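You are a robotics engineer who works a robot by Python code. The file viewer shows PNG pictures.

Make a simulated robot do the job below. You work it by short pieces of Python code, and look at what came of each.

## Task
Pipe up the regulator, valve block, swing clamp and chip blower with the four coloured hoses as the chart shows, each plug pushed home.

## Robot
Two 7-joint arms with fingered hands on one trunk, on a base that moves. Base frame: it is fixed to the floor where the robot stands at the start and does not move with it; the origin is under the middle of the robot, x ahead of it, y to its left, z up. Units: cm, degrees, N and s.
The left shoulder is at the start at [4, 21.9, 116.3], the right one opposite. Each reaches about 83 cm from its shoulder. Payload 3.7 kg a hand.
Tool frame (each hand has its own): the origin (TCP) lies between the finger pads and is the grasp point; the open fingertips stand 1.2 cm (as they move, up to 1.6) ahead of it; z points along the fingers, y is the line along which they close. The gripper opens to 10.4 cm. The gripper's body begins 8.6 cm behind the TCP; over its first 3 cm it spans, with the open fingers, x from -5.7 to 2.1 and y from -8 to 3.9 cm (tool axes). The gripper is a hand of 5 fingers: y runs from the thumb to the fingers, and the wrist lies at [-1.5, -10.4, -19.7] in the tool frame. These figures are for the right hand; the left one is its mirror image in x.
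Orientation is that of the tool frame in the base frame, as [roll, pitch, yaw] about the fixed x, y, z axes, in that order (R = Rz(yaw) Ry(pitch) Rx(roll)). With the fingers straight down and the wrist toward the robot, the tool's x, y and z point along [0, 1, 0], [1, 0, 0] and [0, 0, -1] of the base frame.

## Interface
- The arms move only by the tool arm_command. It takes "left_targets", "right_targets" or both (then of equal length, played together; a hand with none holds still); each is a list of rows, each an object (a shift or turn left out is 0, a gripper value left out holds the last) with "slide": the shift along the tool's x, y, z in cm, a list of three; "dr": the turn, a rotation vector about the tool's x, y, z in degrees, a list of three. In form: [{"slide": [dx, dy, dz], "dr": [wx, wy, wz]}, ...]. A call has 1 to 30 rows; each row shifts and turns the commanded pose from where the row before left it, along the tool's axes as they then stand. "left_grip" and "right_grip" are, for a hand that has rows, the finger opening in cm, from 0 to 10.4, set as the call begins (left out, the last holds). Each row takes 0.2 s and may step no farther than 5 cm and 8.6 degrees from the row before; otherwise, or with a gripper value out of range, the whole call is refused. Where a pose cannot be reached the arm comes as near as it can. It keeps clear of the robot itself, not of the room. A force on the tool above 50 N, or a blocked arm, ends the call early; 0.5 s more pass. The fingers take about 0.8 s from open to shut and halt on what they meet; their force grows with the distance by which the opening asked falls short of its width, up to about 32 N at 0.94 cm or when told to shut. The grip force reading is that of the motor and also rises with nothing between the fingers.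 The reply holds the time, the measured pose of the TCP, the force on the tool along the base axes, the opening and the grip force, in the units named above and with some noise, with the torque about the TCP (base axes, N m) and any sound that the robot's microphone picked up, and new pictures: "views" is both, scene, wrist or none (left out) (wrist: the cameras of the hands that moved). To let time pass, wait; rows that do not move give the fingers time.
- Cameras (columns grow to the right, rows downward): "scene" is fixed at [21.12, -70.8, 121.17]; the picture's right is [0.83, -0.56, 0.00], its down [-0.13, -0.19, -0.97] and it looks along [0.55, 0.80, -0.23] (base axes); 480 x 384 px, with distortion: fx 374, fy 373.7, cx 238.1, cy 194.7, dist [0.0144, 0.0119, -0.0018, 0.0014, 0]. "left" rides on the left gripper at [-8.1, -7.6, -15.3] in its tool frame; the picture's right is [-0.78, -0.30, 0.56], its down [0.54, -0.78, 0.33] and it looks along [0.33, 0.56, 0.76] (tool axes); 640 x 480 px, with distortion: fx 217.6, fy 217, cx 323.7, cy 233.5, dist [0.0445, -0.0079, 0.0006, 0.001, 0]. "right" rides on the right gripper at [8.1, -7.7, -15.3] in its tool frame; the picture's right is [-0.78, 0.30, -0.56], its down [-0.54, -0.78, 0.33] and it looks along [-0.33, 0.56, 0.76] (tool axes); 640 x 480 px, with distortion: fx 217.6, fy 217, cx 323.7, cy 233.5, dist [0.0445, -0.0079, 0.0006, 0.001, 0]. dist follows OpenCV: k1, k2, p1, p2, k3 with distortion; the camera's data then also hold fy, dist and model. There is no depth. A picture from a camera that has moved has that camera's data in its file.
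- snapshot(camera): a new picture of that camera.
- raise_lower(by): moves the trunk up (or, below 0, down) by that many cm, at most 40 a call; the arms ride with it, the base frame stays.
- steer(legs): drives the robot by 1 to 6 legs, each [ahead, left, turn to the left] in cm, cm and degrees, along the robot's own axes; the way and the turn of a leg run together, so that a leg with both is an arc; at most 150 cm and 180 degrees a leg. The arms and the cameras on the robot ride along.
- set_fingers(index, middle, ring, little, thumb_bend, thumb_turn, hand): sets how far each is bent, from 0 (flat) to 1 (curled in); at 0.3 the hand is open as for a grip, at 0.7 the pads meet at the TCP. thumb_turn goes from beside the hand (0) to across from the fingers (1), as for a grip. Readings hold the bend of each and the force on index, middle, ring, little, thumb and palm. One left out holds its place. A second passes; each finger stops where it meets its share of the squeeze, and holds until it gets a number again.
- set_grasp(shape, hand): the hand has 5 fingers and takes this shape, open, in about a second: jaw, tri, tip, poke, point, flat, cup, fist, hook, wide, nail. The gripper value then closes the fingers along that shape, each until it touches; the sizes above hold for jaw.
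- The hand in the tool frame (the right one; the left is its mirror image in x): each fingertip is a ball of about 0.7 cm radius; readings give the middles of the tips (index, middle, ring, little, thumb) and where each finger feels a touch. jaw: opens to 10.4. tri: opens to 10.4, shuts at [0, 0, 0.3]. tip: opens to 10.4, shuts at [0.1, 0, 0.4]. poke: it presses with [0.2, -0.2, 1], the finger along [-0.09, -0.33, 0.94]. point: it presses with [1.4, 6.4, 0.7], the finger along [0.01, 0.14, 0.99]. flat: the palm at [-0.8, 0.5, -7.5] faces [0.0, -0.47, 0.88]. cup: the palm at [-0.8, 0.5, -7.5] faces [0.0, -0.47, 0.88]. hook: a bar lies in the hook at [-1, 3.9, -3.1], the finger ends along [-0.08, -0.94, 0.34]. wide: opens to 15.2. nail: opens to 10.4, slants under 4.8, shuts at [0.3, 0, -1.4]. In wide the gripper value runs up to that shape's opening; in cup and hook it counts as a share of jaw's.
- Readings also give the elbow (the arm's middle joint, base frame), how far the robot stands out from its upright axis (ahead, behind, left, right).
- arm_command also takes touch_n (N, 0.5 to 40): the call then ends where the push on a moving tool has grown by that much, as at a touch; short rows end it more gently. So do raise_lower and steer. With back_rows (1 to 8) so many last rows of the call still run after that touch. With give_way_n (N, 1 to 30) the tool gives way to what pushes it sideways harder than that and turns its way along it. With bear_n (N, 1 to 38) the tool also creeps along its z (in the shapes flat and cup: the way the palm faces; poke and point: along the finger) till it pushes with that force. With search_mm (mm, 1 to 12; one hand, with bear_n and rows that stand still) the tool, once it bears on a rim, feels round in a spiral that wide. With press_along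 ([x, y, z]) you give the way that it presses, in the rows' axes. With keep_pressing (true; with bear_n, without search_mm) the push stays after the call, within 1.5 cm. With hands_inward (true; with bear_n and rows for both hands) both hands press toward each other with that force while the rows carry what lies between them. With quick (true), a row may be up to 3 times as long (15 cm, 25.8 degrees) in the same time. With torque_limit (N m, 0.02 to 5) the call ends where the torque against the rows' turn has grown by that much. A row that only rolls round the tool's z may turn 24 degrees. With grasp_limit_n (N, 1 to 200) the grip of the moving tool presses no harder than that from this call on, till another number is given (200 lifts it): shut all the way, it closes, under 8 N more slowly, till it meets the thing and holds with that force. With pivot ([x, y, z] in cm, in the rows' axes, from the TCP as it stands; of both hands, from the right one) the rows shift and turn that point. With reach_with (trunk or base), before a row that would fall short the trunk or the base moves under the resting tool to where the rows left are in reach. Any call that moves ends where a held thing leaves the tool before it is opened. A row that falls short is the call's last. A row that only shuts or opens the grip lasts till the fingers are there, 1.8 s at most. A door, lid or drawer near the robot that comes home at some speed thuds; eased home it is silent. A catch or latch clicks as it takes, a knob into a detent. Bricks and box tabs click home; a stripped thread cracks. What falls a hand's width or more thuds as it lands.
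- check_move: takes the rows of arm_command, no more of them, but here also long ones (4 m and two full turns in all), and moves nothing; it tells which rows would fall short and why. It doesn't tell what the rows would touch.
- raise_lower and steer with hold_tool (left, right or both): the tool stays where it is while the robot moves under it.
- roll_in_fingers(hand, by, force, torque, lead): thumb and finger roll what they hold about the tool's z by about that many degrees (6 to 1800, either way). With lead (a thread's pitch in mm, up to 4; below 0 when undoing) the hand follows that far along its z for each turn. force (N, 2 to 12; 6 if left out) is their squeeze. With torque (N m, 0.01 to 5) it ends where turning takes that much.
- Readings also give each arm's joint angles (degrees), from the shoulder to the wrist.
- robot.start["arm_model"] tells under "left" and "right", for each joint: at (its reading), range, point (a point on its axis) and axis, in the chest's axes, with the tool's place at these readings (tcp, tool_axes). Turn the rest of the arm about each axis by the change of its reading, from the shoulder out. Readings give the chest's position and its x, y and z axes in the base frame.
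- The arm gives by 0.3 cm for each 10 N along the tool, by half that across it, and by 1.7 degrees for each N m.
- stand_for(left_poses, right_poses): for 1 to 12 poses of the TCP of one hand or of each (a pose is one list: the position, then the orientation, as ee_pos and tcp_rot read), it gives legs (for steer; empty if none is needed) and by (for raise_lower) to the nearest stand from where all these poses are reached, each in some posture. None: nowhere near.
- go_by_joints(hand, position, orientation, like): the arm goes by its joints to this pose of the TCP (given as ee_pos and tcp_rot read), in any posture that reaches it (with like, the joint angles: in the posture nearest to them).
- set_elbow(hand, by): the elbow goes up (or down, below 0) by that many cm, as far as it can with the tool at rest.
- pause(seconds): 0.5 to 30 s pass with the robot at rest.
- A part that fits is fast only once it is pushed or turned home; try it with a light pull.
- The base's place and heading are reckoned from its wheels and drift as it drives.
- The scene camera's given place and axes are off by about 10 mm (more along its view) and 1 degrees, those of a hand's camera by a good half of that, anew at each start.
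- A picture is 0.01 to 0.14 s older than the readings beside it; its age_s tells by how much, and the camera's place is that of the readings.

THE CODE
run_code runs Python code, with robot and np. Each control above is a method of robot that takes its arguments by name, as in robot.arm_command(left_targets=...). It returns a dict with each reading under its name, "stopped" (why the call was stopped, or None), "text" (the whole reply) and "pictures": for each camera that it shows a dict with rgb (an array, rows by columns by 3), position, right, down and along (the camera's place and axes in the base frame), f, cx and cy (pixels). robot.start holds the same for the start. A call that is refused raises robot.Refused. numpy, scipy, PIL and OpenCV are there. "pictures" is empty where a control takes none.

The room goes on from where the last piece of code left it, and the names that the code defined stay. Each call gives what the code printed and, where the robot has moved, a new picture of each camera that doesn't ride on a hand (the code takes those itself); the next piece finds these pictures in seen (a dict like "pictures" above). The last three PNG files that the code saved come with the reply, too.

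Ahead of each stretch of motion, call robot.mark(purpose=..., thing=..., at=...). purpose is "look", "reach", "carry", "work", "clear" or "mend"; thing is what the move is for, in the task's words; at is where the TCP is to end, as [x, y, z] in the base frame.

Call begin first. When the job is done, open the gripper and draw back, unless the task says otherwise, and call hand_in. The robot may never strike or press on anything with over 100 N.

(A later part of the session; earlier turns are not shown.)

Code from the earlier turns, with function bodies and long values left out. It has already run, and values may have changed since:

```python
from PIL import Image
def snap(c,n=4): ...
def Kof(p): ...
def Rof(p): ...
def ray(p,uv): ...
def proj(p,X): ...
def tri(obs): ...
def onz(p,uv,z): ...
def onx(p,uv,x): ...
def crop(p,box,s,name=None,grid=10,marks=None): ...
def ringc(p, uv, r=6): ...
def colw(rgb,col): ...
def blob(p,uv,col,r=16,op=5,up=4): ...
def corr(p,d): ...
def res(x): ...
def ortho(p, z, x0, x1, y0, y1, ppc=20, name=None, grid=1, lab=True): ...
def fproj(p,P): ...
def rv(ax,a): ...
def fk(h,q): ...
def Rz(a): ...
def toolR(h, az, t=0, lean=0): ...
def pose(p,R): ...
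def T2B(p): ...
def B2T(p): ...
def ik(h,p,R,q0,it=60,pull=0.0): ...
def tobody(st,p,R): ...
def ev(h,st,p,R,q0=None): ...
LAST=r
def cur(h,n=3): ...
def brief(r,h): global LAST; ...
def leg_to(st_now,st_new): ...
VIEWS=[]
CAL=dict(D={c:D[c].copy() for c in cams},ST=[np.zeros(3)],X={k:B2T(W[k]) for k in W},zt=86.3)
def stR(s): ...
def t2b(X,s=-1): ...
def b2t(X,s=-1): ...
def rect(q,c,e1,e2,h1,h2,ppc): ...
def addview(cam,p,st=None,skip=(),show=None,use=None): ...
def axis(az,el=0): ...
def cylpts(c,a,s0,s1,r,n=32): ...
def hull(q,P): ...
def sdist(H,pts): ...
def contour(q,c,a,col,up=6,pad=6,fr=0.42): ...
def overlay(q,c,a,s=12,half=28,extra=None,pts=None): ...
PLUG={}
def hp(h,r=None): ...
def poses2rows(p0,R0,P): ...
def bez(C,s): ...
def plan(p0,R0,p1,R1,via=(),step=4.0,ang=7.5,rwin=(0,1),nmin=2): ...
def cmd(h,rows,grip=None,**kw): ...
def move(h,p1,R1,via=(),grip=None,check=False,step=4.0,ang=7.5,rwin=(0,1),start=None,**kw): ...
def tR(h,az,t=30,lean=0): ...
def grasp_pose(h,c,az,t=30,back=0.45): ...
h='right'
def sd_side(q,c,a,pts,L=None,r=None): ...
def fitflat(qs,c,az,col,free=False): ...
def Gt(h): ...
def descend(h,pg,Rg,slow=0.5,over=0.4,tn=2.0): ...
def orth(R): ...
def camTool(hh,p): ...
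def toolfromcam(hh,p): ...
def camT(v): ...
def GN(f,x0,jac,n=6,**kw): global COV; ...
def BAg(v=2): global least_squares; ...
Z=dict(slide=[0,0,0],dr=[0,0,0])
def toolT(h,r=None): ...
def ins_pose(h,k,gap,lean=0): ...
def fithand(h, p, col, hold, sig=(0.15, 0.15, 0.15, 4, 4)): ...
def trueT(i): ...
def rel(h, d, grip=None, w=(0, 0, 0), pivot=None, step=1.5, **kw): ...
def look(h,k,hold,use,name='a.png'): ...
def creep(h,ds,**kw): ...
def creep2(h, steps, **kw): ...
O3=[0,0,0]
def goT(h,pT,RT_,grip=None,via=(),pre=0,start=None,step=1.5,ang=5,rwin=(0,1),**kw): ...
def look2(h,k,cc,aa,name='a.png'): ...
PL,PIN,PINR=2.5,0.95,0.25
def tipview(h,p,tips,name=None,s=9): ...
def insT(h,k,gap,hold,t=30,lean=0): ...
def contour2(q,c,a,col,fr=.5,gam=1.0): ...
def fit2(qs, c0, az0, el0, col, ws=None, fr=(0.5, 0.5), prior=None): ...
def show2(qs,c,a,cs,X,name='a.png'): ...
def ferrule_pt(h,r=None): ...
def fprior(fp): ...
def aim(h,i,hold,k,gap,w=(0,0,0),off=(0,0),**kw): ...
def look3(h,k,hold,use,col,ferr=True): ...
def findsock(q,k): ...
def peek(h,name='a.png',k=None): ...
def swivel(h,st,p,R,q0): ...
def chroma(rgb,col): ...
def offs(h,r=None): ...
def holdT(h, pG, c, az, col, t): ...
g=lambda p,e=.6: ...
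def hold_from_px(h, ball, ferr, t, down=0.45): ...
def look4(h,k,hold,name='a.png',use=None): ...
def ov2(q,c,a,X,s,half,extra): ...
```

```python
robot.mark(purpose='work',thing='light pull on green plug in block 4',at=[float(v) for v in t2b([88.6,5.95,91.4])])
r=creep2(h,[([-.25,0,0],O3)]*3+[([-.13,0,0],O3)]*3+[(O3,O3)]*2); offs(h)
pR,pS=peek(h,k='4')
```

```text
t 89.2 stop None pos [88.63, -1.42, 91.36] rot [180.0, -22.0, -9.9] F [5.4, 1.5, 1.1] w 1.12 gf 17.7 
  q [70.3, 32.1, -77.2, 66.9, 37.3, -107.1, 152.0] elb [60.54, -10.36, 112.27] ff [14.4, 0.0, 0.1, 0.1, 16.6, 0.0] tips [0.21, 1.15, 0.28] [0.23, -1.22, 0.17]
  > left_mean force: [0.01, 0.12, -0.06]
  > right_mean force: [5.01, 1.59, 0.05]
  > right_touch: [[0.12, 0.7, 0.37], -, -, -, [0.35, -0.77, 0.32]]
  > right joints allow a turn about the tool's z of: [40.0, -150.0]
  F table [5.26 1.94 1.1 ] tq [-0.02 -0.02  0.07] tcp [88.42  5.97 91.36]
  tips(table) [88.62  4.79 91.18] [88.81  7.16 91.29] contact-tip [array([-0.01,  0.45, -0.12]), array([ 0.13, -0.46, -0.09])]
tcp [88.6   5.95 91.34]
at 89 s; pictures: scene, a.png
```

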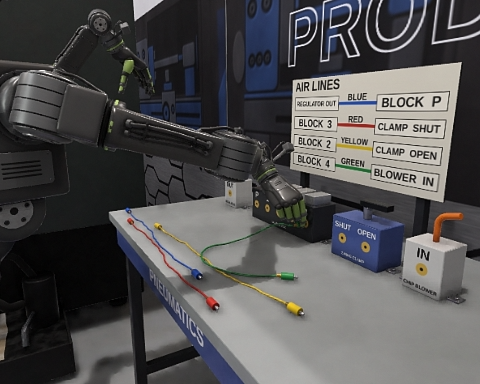

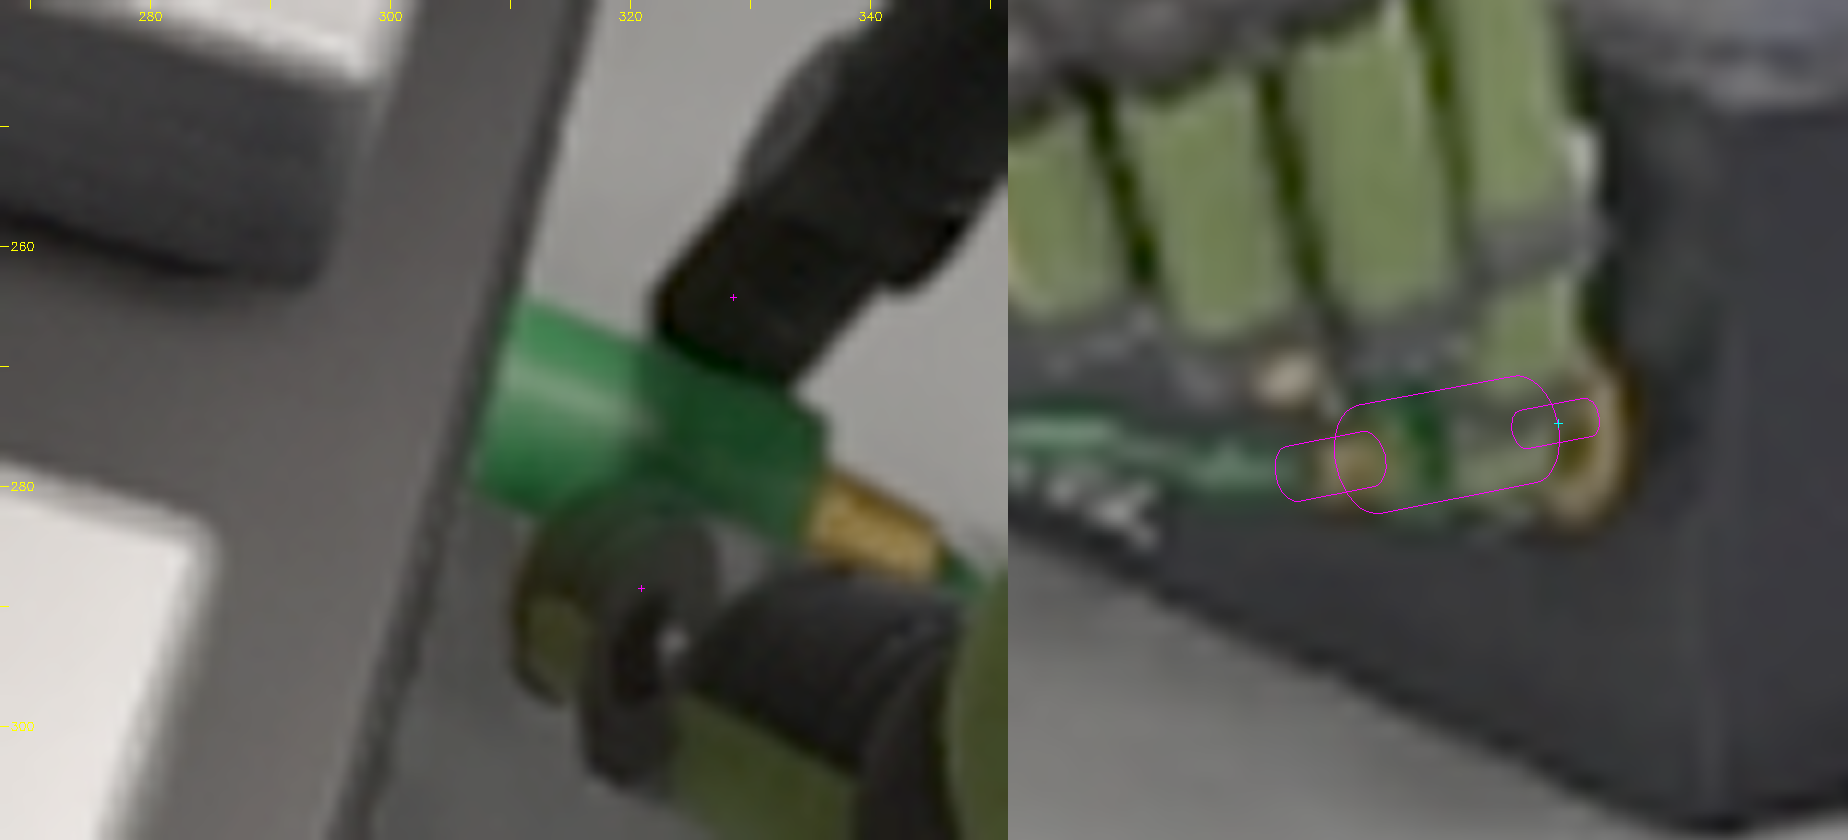

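```python
TT=20
def flatfit(q,c,az,col):
    c,az,cs=fitflat([q],c,az,col); return c,az,ov2(g(q,.7),c,axis(az),c,10,32,[])
def grasp_T(h,c,az,back=.3,t=TT,dyaw=1.5):
    R=toolR(h,az+(dyaw if h=='right' else -dyaw),t); pin_=c-back*axis(az); return np.r_[pin_[:2],86.82]-R@Gt(h),R
pL=snap('left',4); iL,_=addview('left',pL,use=['OUT','P','1']); BAg(0)
c,az,im=flatfit(camT(VIEWS[iL]),PLUG['yL'][0],95,'y'); print(c,az); Image.fromarray(im).save('b.png')
pT,RT_=grasp_T(h,c,az); p=toolT(h)[0]
robot.mark(purpose='clear',thing='green hose plug in block 4',at=[float(v) for v in t2b(p)])
r=creep2(h,[([.2,0,0],O3)],grip=3.0)
p0,R0=hp(h); Rs=stR(-1)[0]
rows=poses2rows(p0,R0,plan(p0,R0,t2b(pT+[0,0,3]),Rs@RT_,[t2b(p+[-3,0,9]),t2b([66,26,104]),t2b(pT+[0,0,9])],3.5,7,(.15,.95)))
print(len(rows),robot.check_move(right_targets=rows)['text'])
```

```text
left 18 {'OUT': 1.24, 'P': 1.28, '1': 1.28}
   L,r [3.1  0.69]
[59.61 35.75 86.69] 95.42040764927056
t 89.9 stop None pos [88.42, -1.59, 91.38] rot [179.9, -22.0, -10.1] F [-0.1, 0.8, 0.5] w 1.84 gf 0.0 
  q [70.3, 32.0, -77.2, 66.3, 37.3, -107.0, 151.7] elb [60.51, -10.32, 112.27] ff [0.0, 0.0, 0.0, 0.0, 0.1, 0.0] tips [0.07, 1.38, 0.31] [0.26, -1.74, 0.3]
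  > right joints allow a turn about the tool's z of: [40.0, -150.0]
  F table [-0.17  0.79  0.5 ] tq [0.01 0.   0.  ] tcp [88.23  5.78 91.38]
19 every row is in reach
right fingertips at the last pose, as now bent (base frame): [[64.2, 30.5, 90.0], [62.6, 27.4, 95.4], [62.5, 25.7, 95.5], [62.3, 24.4, 95.6], [61.0, 30.6, 90.1]]
at 90 s; pictures: scene, b.png
```

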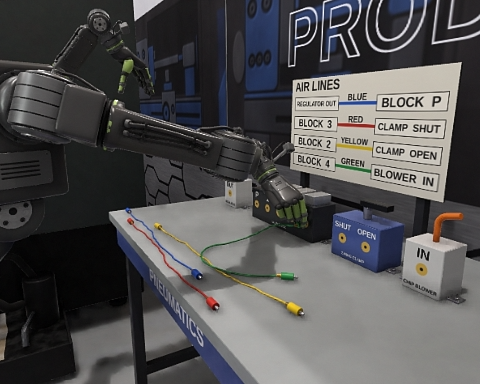

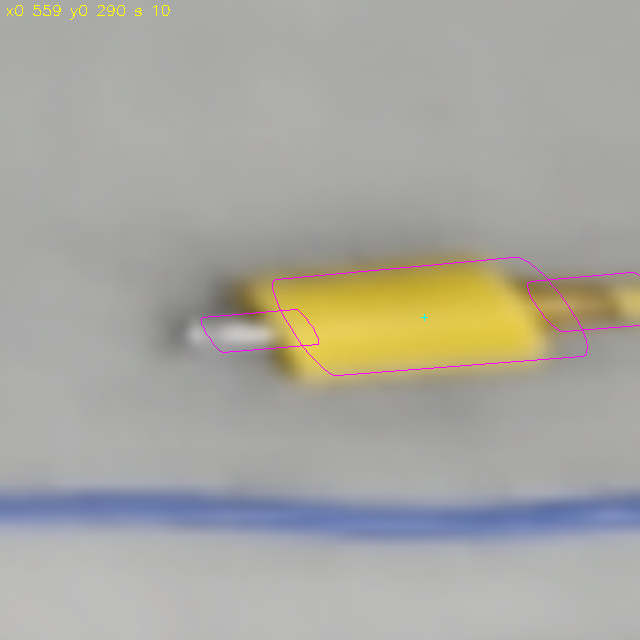

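```python
c=c+.4*axis(az); pT,RT_=grasp_T(h,c,az)
robot.mark(purpose='reach',thing='yellow hose plug',at=[float(v) for v in t2b(pT)])
rows=poses2rows(p0,R0,plan(p0,R0,t2b(pT+[0,0,3]),Rs@RT_,[t2b(p+[-3,0,9]),t2b([66,26,104]),t2b(pT+[0,0,9])],3.5,7,(.15,.95)))
r=cmd(h,rows,grip=3.0)
pH=snap(h,5); pS=snap('scene',8)
i,im=addview(h,pH,use=['OUT','P','1','2']); BAg(1); q=camT(VIEWS[i])
Image.fromarray(pH['rgb']).resize((1280,960),Image.LANCZOS).save('a.png')
X=CAL['X']['4']; qs=g(camT(dict(cam='scene',p=pS,st=0)))
Image.fromarray(np.hstack([ov2(g(q,.7),c,axis(az),c,14,30,[]),ov2(qs,X-[PL/2,0,0],axis(0),X,30,14,[])])).save('b.png')
```

```text
t 94.8 stop None pos [62.79, 30.63, 90.2] rot [-179.7, -20.0, 92.0] F [1.0, -0.7, -0.9] w 3.17 gf 0.0 
  q [79.3, 22.3, -105.6, 117.8, 29.7, -79.0, 127.6] elb [62.17, -4.6, 115.29] ff [0.0, 0.0, 0.0, 0.0, 0.0, 0.1] tips [0.0, 2.23, 0.44] [0.15, -2.23, 0.27]
  > right joints allow a turn about the tool's z of: [80.0, -360.0]
right 19 {'OUT': 1.2, 'P': 1.23, '1': 1.23, '2': 1.23}
cost 25.2 {'scene': array([ 0.25,  0.16,  0.49, -0.05, -0.16, -0.07]), 'left': array([ 0.56, -0.01,  0.94,  0.08, -0.2 , -0.09]), 'right': array([-0.24, -0.14,  0.02, -0.17,  0.4 , -0.3 ])} ST [ 0.03 -0.19 -0.06] zt 86.00 zs 90.82
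  v 19 right [-0.04  0.02  0.02  0.02  0.05 -0.01] OUT(-0.0,-0.0) P(0.0,0.0) 1(-0.0,-0.0) 2(-0.0,0.0)
at 95 s; pictures: scene, a.png, b.png
```

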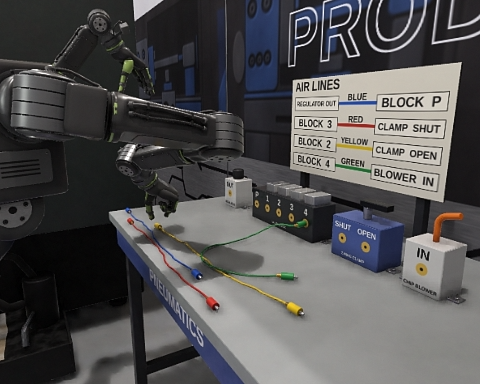

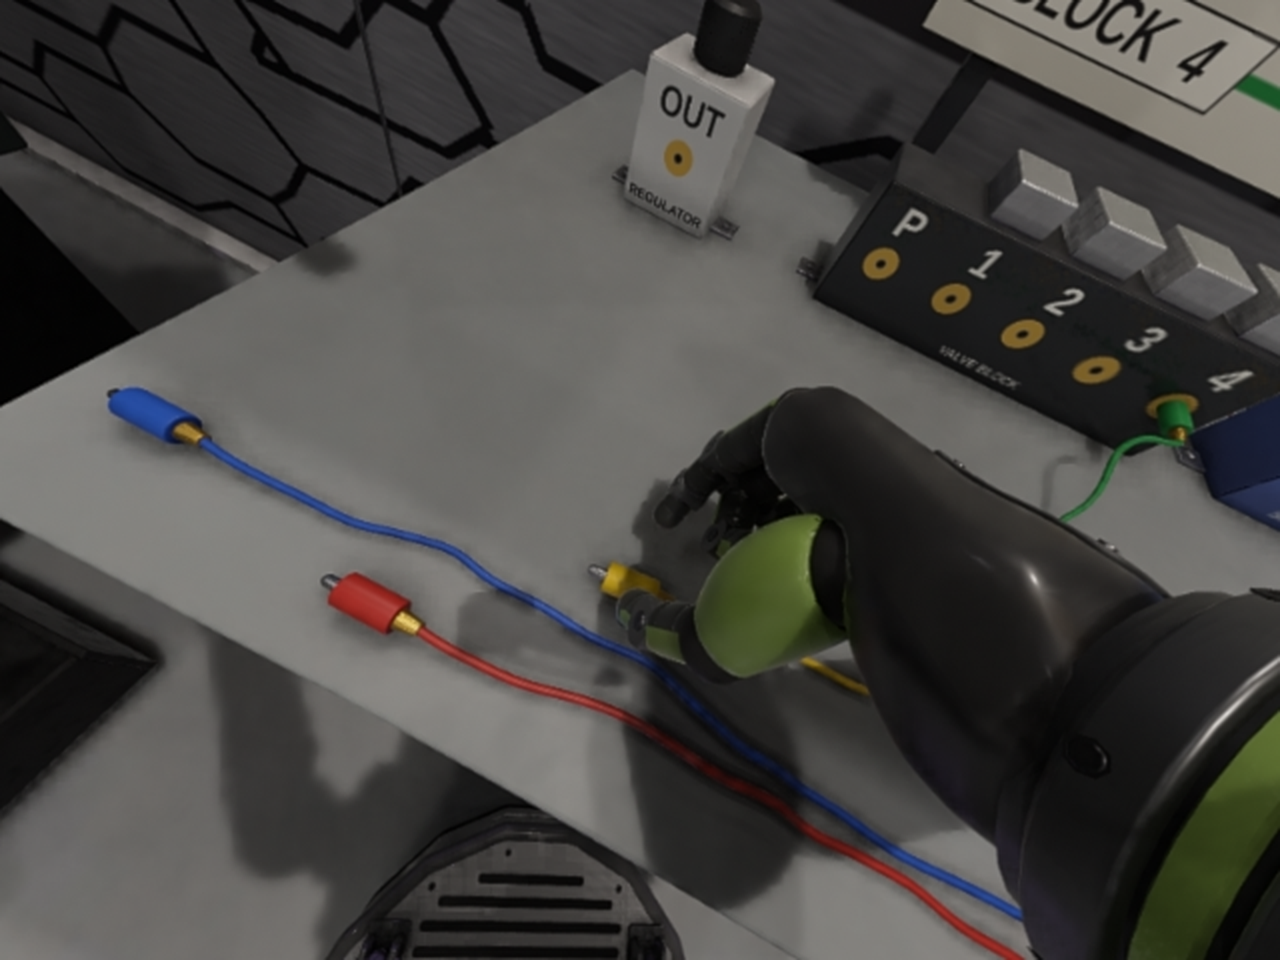

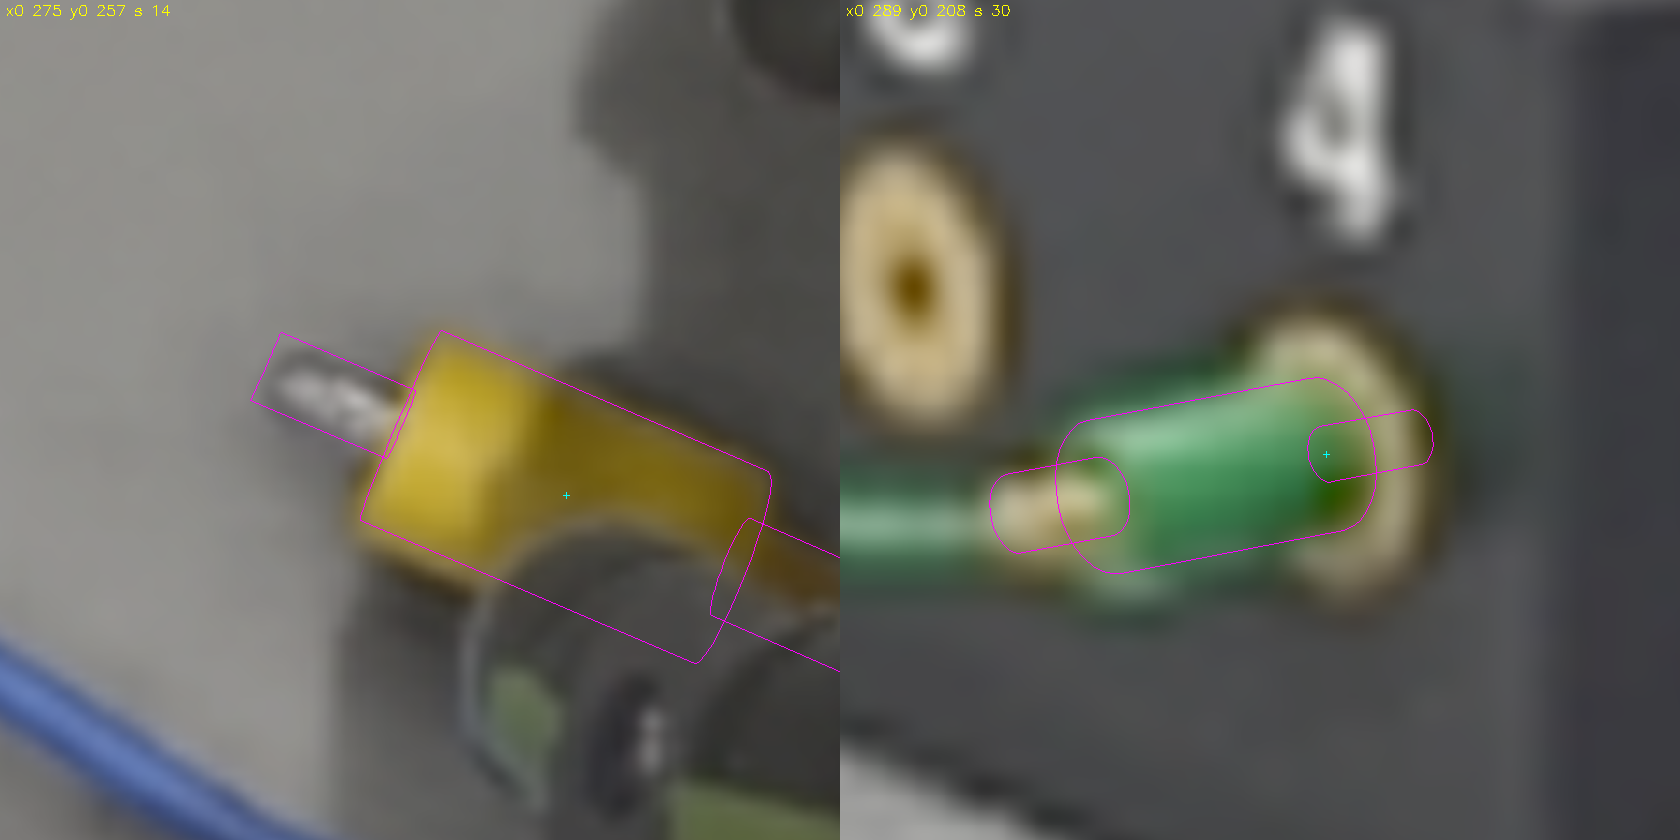

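```python
def pick_down(h,i,c,az,zc=86.88,back=.3):
    pT,R1=grasp_T(h,c,az,back); p,R=trueT(i); top=np.r_[pT[:2],87.6]
    P=plan(p,R,top,R1,via=[np.r_[pT[:2],(p[2]+87.6)/2]],step=.9,ang=3)
    P+=[(np.r_[pT[:2],z],R1) for z in np.linspace(87.6,zc,5)[1:]]
    r=cmd(h,poses2rows(p,R,P),grip=2.0,touch_n=11); offs(h); return r
def squeeze(h):
    r=cmd(h,[Z],grip=0.2,grasp_limit_n=18); offs(h); return r
def handcrop(h,p,s=16):
    box=(290,250,360,300) if h=='right' else (287,250,357,300)
    return crop(g(p),box,s,grid=5)
c=c+[-.05,.05,0]
r=pick_down(h,i,c,az); pO=snap(h,4)
Image.fromarray(handcrop(h,pO)).save('a.png')
```

```text
t 97.5 stop None pos [62.25, 30.63, 87.23] rot [179.7, -20.2, 92.7] F [-1.0, -0.2, 7.9] w 1.98 gf 0.0 
  q [76.0, 21.7, -108.5, 116.1, 24.3, -77.4, 129.4] elb [61.8, -4.66, 113.68] ff [0.0, 0.1, 0.0, 0.1, 8.2, 0.1] tips [0.07, 1.65, 0.41] [0.12, -1.82, 0.28]
  > right_touch: [-, -, -, -, [-0.47, -2.06, 1.13]]
  > right joints allow a turn about the tool's z of: [80.0, -360.0]
  tips(table) [61.11 36.15 86.88] [57.67 35.72 87.  ] contact-tip [None, array([-0.2 , -0.29, -1.  ])]
at 97 s; pictures: scene, a.png
```

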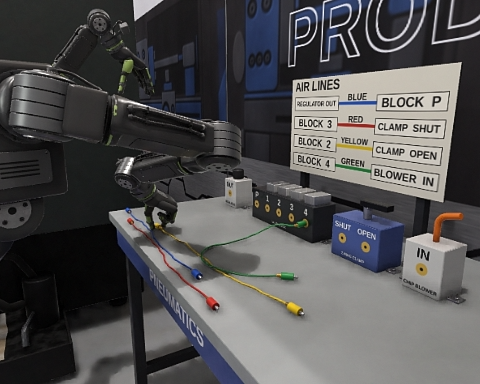

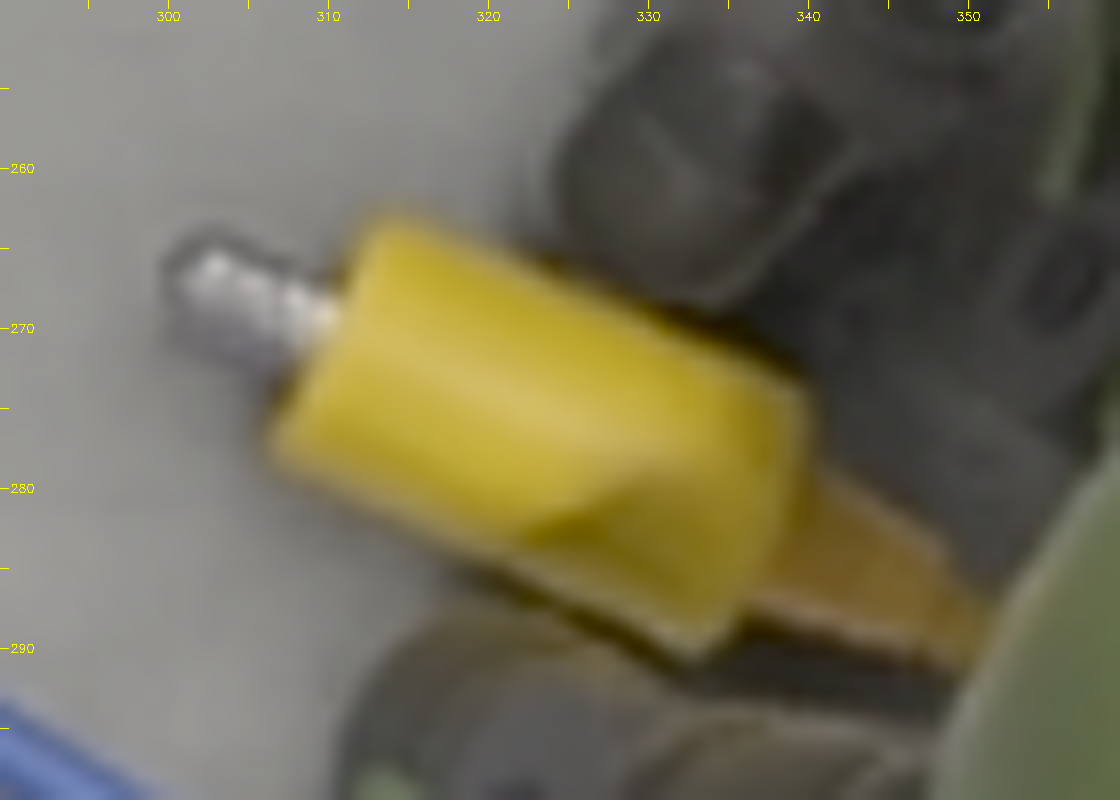

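```python
r=squeeze(h); pG=snap(h,5); print(b2t(toolfromcam(h,pG)[0]))
Image.fromarray(handcrop(h,pG)).save('a.png')
```

```text
t 98.8 stop None pos [62.19, 30.64, 87.2] rot [179.8, -20.2, 92.6] F [-2.4, -0.5, 6.9] w 0.93 gf 18.0 
  q [76.0, 21.6, -108.4, 116.0, 24.3, -77.4, 129.4] elb [61.9, -4.4, 113.32] ff [16.1, 0.0, 0.0, 0.1, 22.0, 0.0] tips [0.05, 1.14, 0.45] [0.09, -1.15, 0.25]
  > left_mean force: [0.02, -0.07, -0.02]
  > right_mean force: [-2.2, -0.99, 7.55]
  > right_touch: [[0.1, 0.64, 0.4], -, -, -, [0.03, -0.88, 0.5]]
  > right joints allow a turn about the tool's z of: [80.0, -360.0]
  tips(table) [60.55 36.09 86.8 ] [58.28 35.77 86.99] contact-tip [array([-0.5 , -0.03,  0.06]), array([ 0.26,  0.06, -0.25])]
[59.43 35.81 87.08]
at 99 s; pictures: scene, a.png
```

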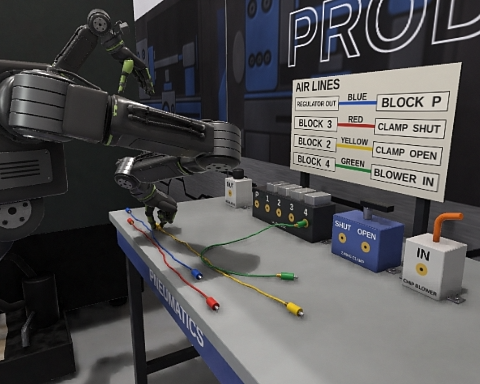

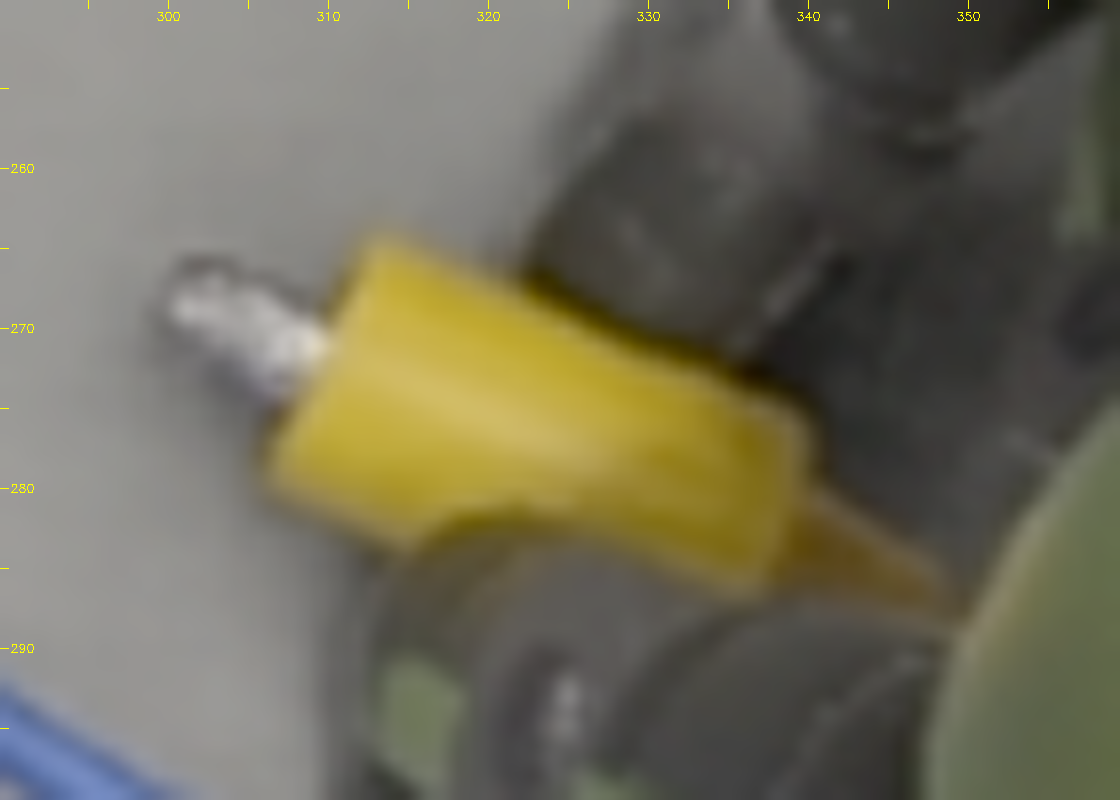

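```python
HOLD=hold_from_px(h,(302.0,268.4),(342.5,285.4),20.2,down=.58); print(HOLD)
def carry(h,k,hold,thing,gap=5.0,lift=9,side=0,check=False,via=None):
    pT,RT_=insT(h,k,gap,hold,t=TT); p=toolT(h)[0]; p0,R0=hp(h); Rs=stR(-1)[0]
    via=via or [p+[0,0,lift],pT+[-9,side,5]]
    rows=poses2rows(p0,R0,plan(p0,R0,t2b(pT+[0,0,.25]),Rs@RT_,[t2b(v) for v in via],3.0,6.5,(.08,.95)))
    tx=robot.check_move(**{h+'_targets':rows})['text']
    if check or not tx.startswith('every row'): print(len(rows),tx); return None
    robot.mark(purpose='carry',thing=thing,at=[float(v) for v in t2b(pT)])
    r=cmd(h,rows); offs(h); return r
r=carry(h,'2',HOLD,'yellow hose plug to block 2',side=3)
i,pS=look4(h,'2',HOLD,use=['1','2','3','SHUT'])
Image.fromarray(VIEWS[i]['p']['rgb']).resize((1280,960),Image.LANCZOS).save('b.png')
```

```text
ball-ferrule 3.84
{'c': array([ 0.1 , -0.02,  0.65]), 'a': array([0.94, 0.01, 0.35])}
t 103.1 stop None pos [84.0, 10.68, 91.71] rot [179.6, -20.4, -4.0] F [0.1, 1.1, -0.2] w 0.97 gf 8.1 
  q [76.0, 20.4, -87.9, 69.6, 47.6, -111.6, 161.7] elb [61.97, -3.85, 114.06] ff [7.9, 0.0, 0.1, 0.1, 8.0, 0.1] tips [0.05, 1.14, 0.45] [0.1, -1.31, 0.28]
  > right_touch: [[0.09, 0.66, 0.32], -, -, -, [0.14, -0.72, 0.43]]
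  > right joints allow a turn about the tool's z of: [20.0, -160.0]
  tips(table) [83.03 16.5  91.31] [82.99 18.95 91.47] contact-tip [array([-0.01,  0.48,  0.13]), array([ 0.1 , -0.59, -0.12])]
right 20 {'1': 1.23, '2': 1.24, '3': 1.28, 'SHUT': 1.45}
tcp [82.97 17.66 91.6 ] [82.81 17.64 91.71] tip-socket [-4.95 -0.25  0.21] axis [ 1.   -0.    0.01]
at 103 s; pictures: scene, a.png, b.png
```

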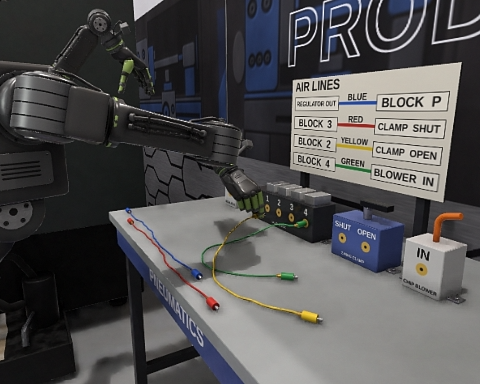

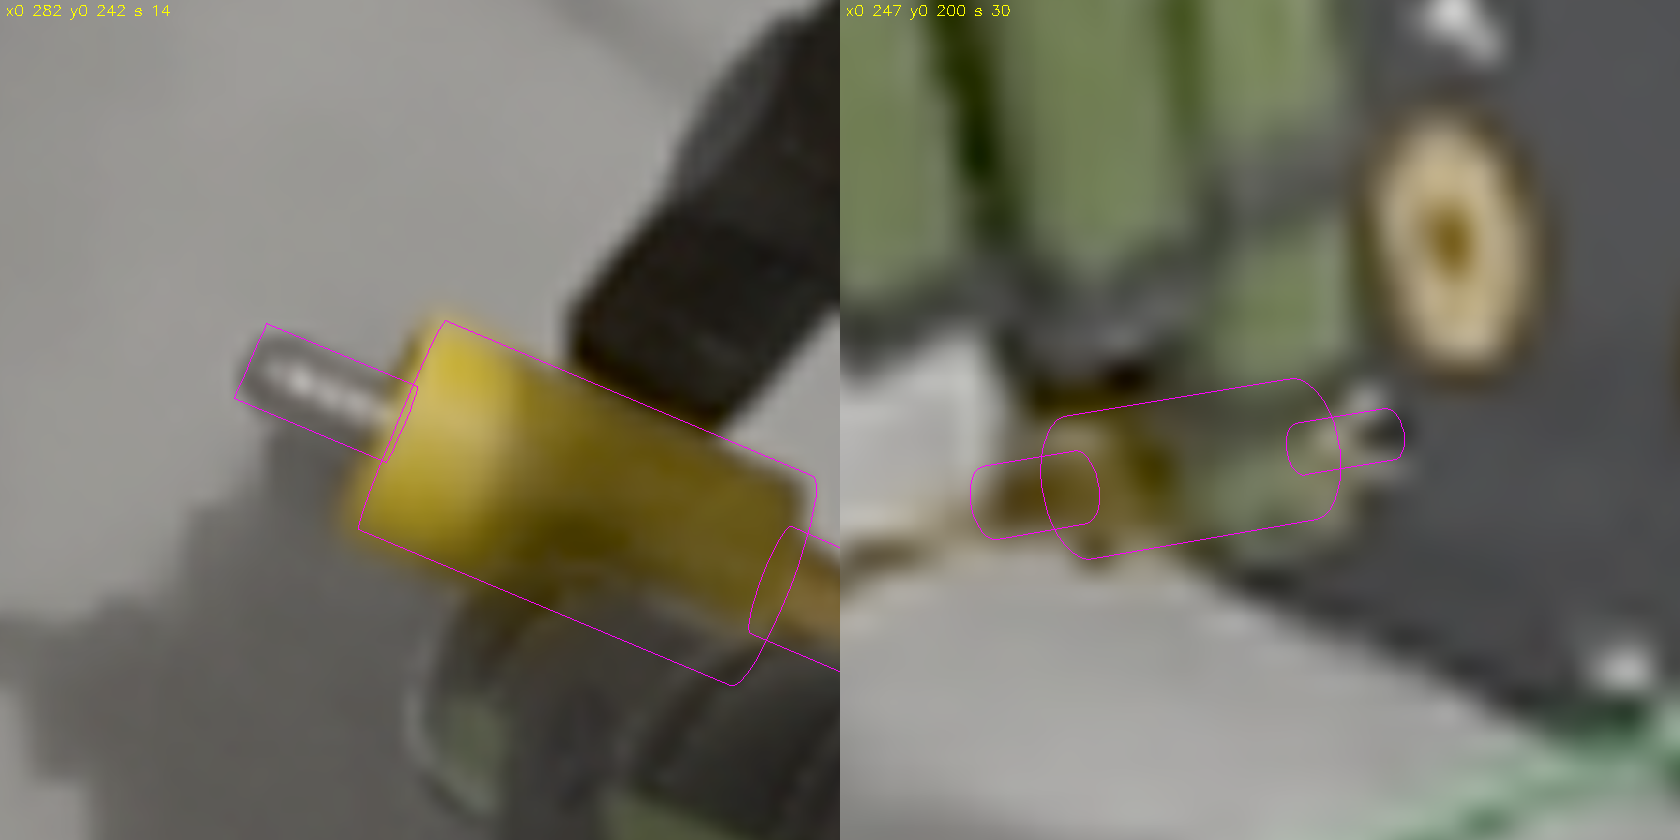

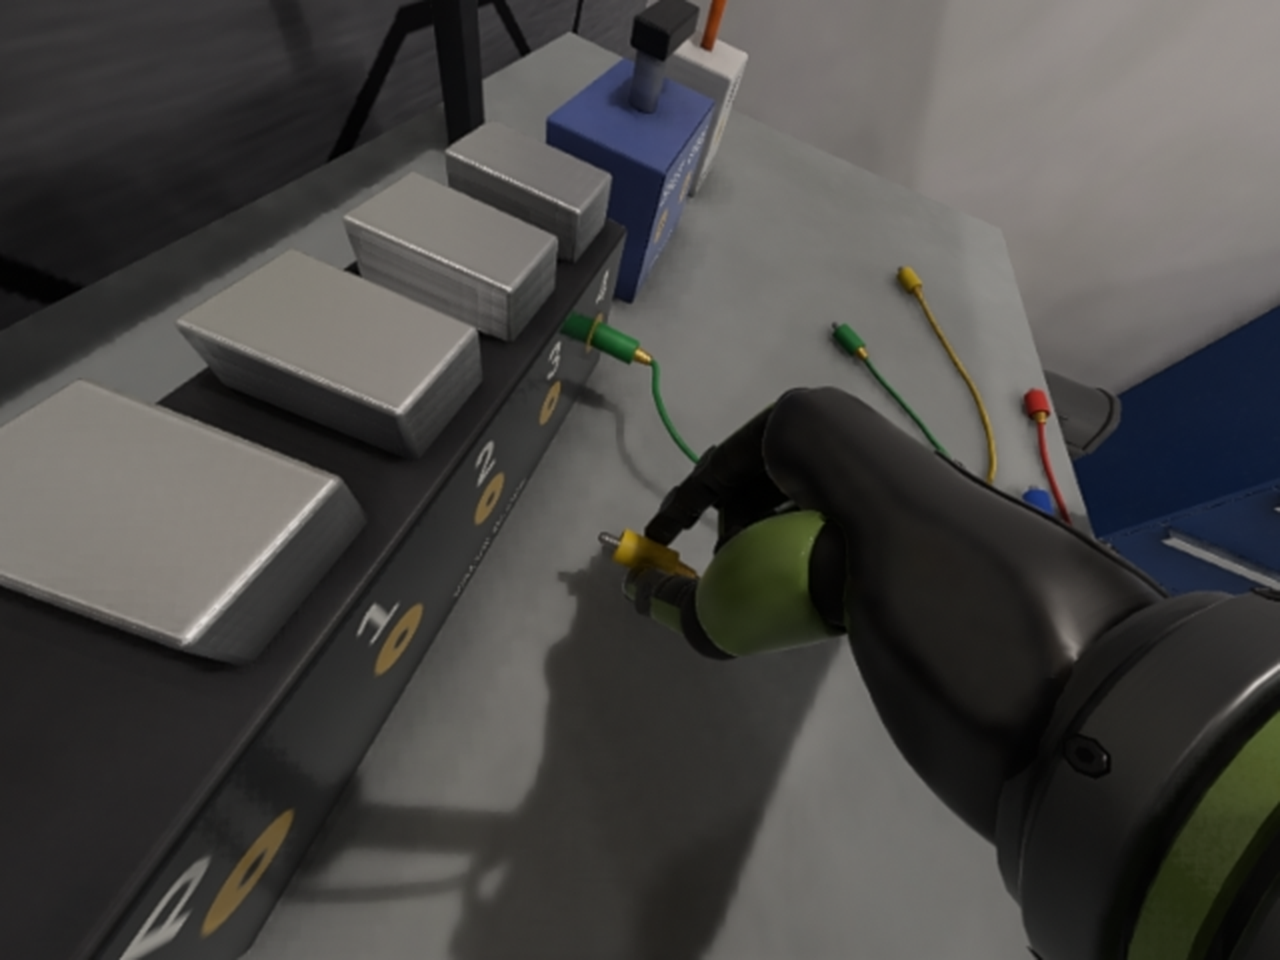

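```python
import inspect
PURP,THING='carry','yellow hose plug to block 2'
print(i,h,LAST['right_grasp_force'],LAST['right_finger forces'],LAST['right_gripper_width'])
r=aim(h,i,HOLD,'2',0.8); offs(h)
i,pS=look4(h,'2',HOLD)
```

```text
20 right 8.1 [7.9, 0.0, 0.1, 0.1, 8.0, 0.1] 0.97
shift [ 4.15  0.25 -0.21] axis [ 1.   -0.    0.01]
t 105.2 stop None pos [88.13, 10.59, 91.06] rot [179.9, -20.5, -4.0] F [-0.3, 0.5, -0.3] w 0.98 gf 8.5 
  q [76.6, 15.7, -87.9, 55.5, 45.6, -105.1, 154.4] elb [62.03, -1.24, 113.99] ff [7.9, 0.0, 0.0, 0.0, 7.7, 0.0] tips [0.05, 1.14, 0.45] [0.1, -1.31, 0.28]
  > right_touch: [[0.05, 0.7, 0.42], -, -, -, [0.17, -0.74, 0.46]]
  > right joints allow a turn about the tool's z of: [40.0, -150.0]
  tips(table) [87.15 16.75 90.66] [87.11 19.2  90.83] contact-tip [array([-0.02,  0.44,  0.03]), array([ 0.14, -0.57, -0.14])]
right 21 {}
tcp [87.02 17.86 91.15] [86.94 17.89 91.06] tip-socket [-0.91 -0.05 -0.23] axis [ 1.   -0.    0.01]
at 105 s; pictures: scene, a.png
```

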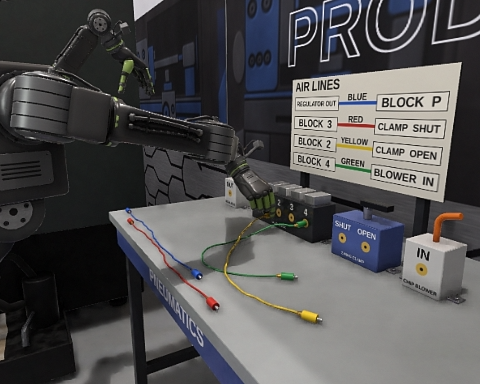

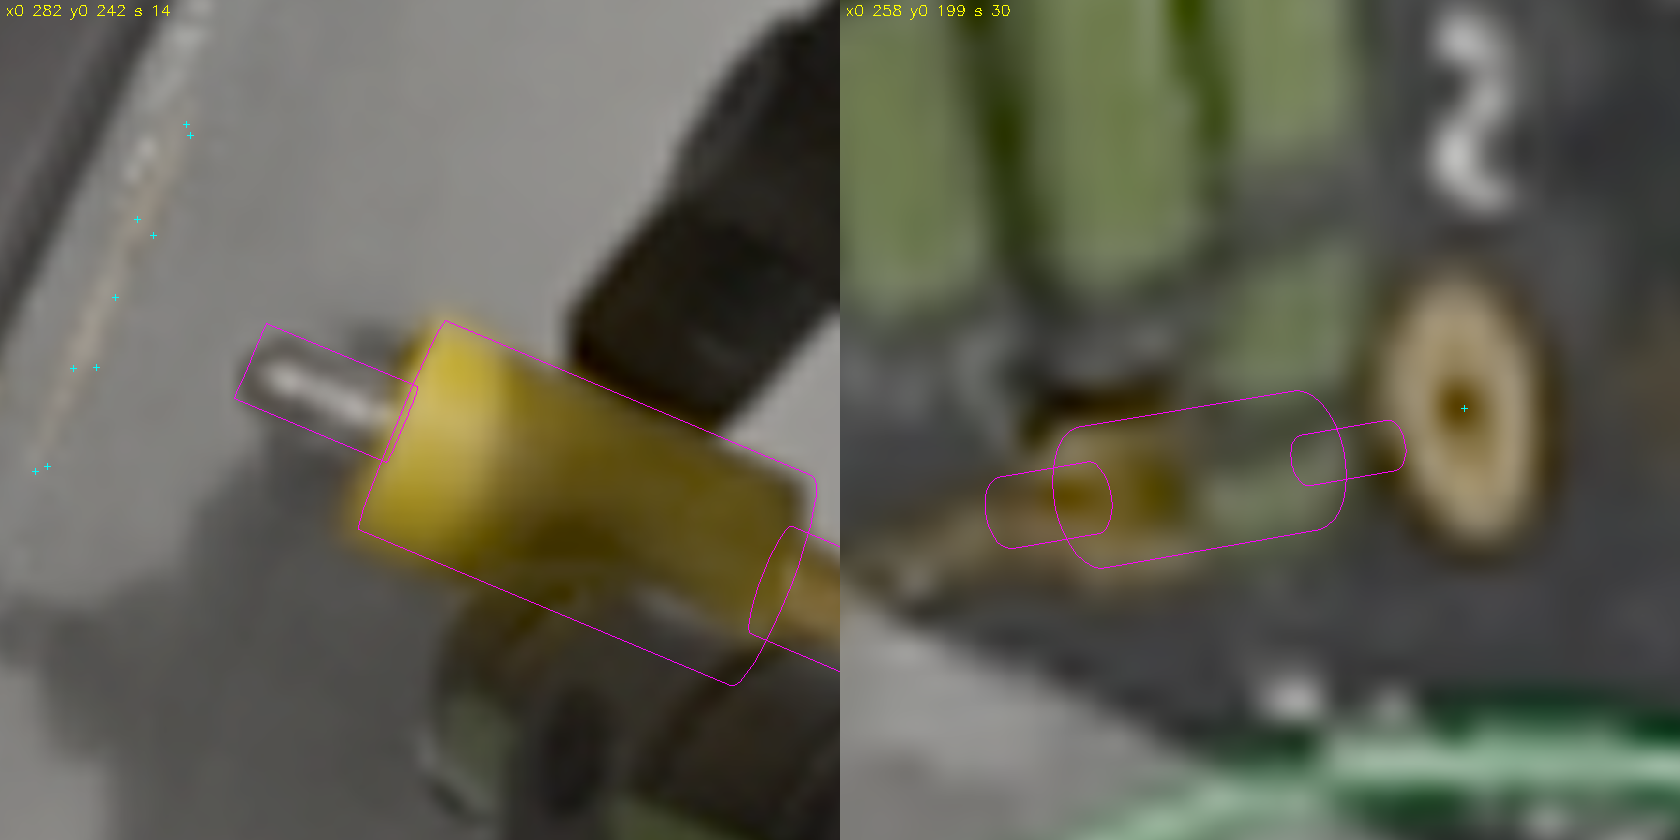

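```python
robot.mark(purpose='work',thing='yellow hose plug into block 2',at=[float(v) for v in t2b(np.array([88.9,17.9,91.3]))])
r=creep2(h,[([.2,.02,.1],O3),([.2,.02,.1],O3),([.2,0,0],O3)]+[([.12,0,0],O3)]*11,touch_n=4); offs(h)
i,pS=look4(h,'2',HOLD)
```

```text
t 107.9 stop stopped in row 11 (right hand): the force on the tool changed by as much as was asked; the commanded pose now lies on the row's line, as far along as the tool got pos [89.42, 10.71, 91.43] rot [179.8, -20.4, -4.2] F [-1.1, -1.6, 0.1] w 0.79 gf 15.9 
  q [77.2, 13.3, -87.7, 49.5, 45.0, -103.2, 151.5] elb [62.02, 0.29, 113.92] ff [16.9, 0.0, 0.1, 0.1, 15.1, 0.0] tips [0.06, 1.26, 0.39] [0.1, -1.11, 0.29]
  > right_touch: [[0.11, 0.82, 0.5], -, -, -, [0.02, -0.66, 0.42]]
  > right joints allow a turn about the tool's z of: [30.0, -150.0]
  > stopped in row 11 (right hand): the force on the tool changed by as much as was asked; the commanded pose now lies on the row's line, as far along as the tool got
  F table [-0.97 -1.68  0.1 ] tq [-0.03  0.01 -0.03] tcp [88.21 18.11 91.43]
  tips(table) [88.41 16.85 91.09] [88.4  19.22 91.19] contact-tip [array([ 0.08,  0.44, -0.09]), array([-0.03, -0.45, -0.15])]
right 22 {}
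tcp [88.23 18.2  91.4 ] [88.21 18.11 91.43] tip-socket [0.3  0.29 0.01] axis [ 1.   -0.    0.01]
at 108 s; pictures: scene, a.png
```

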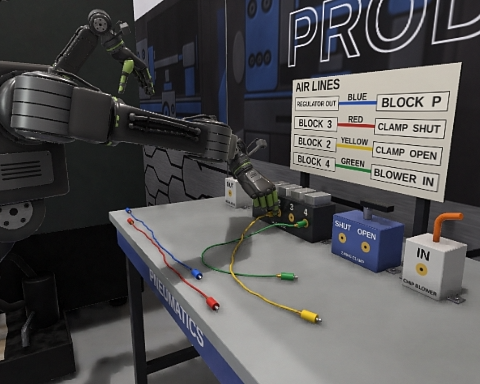

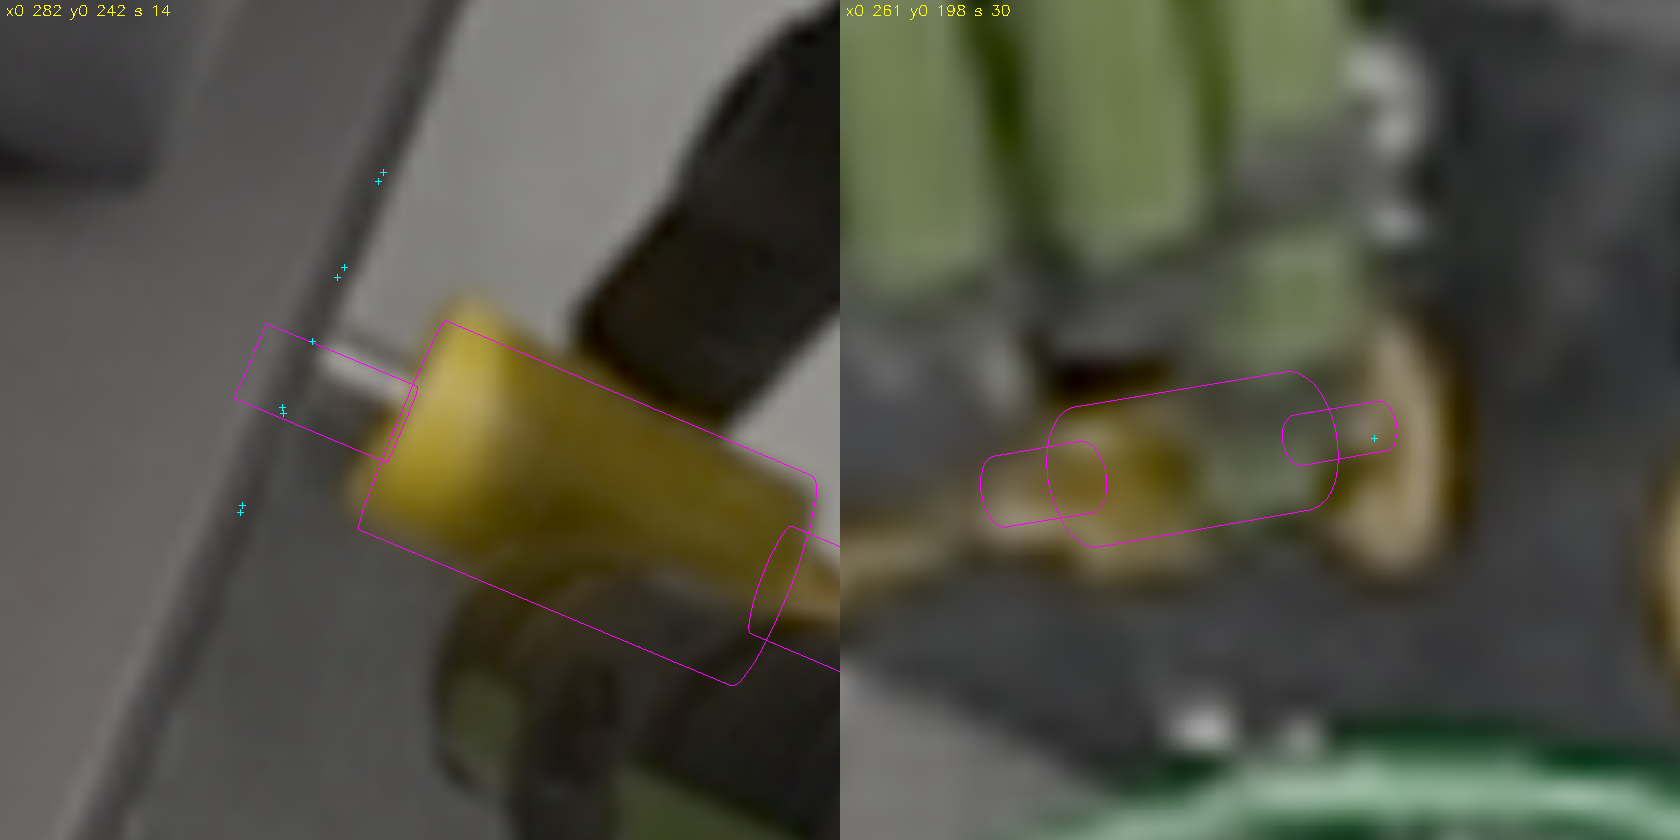

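```python
r=creep2(h,[([.04,-.1,0],O3),([.04,-.1,0],O3)]+[([.12,0,0],O3)]*9,touch_n=25); offs(h)
i,pS=look4(h,'2',HOLD)
```

```text
t 110.7 stop None pos [89.9, 10.44, 91.59] rot [179.7, -20.0, -4.3] F [-13.6, -1.6, 1.1] w 0.79 gf 17.9 
  q [77.3, 12.2, -87.5, 45.7, 44.9, -101.7, 149.0] elb [62.06, 0.41, 114.36] ff [18.1, 0.0, 0.0, 0.0, 16.2, 0.0] tips [0.05, 1.01, 0.46] [-0.19, -1.24, 0.28]
  > right_touch: [[0.0, 0.73, 0.41], -, -, -, [-0.2, -0.77, 0.44]]
  > right joints allow a turn about the tool's z of: [20.0, -150.0]
  F table [-13.42  -2.71   1.1 ] tq [-0.03  0.01 -0.09] tcp [88.71 17.88 91.59]
  tips(table) [88.92 16.87 91.18] [88.62 19.12 91.26] contact-tip [array([-0.07,  0.28,  0.03]), array([ 0.05, -0.47, -0.15])]
right 23 {}
tcp [88.78 17.91 91.49] [88.71 17.88 91.59] tip-socket [ 0.85 -0.01  0.08] axis [ 1.   -0.01 -0.  ]
at 111 s; pictures: scene, a.png
```

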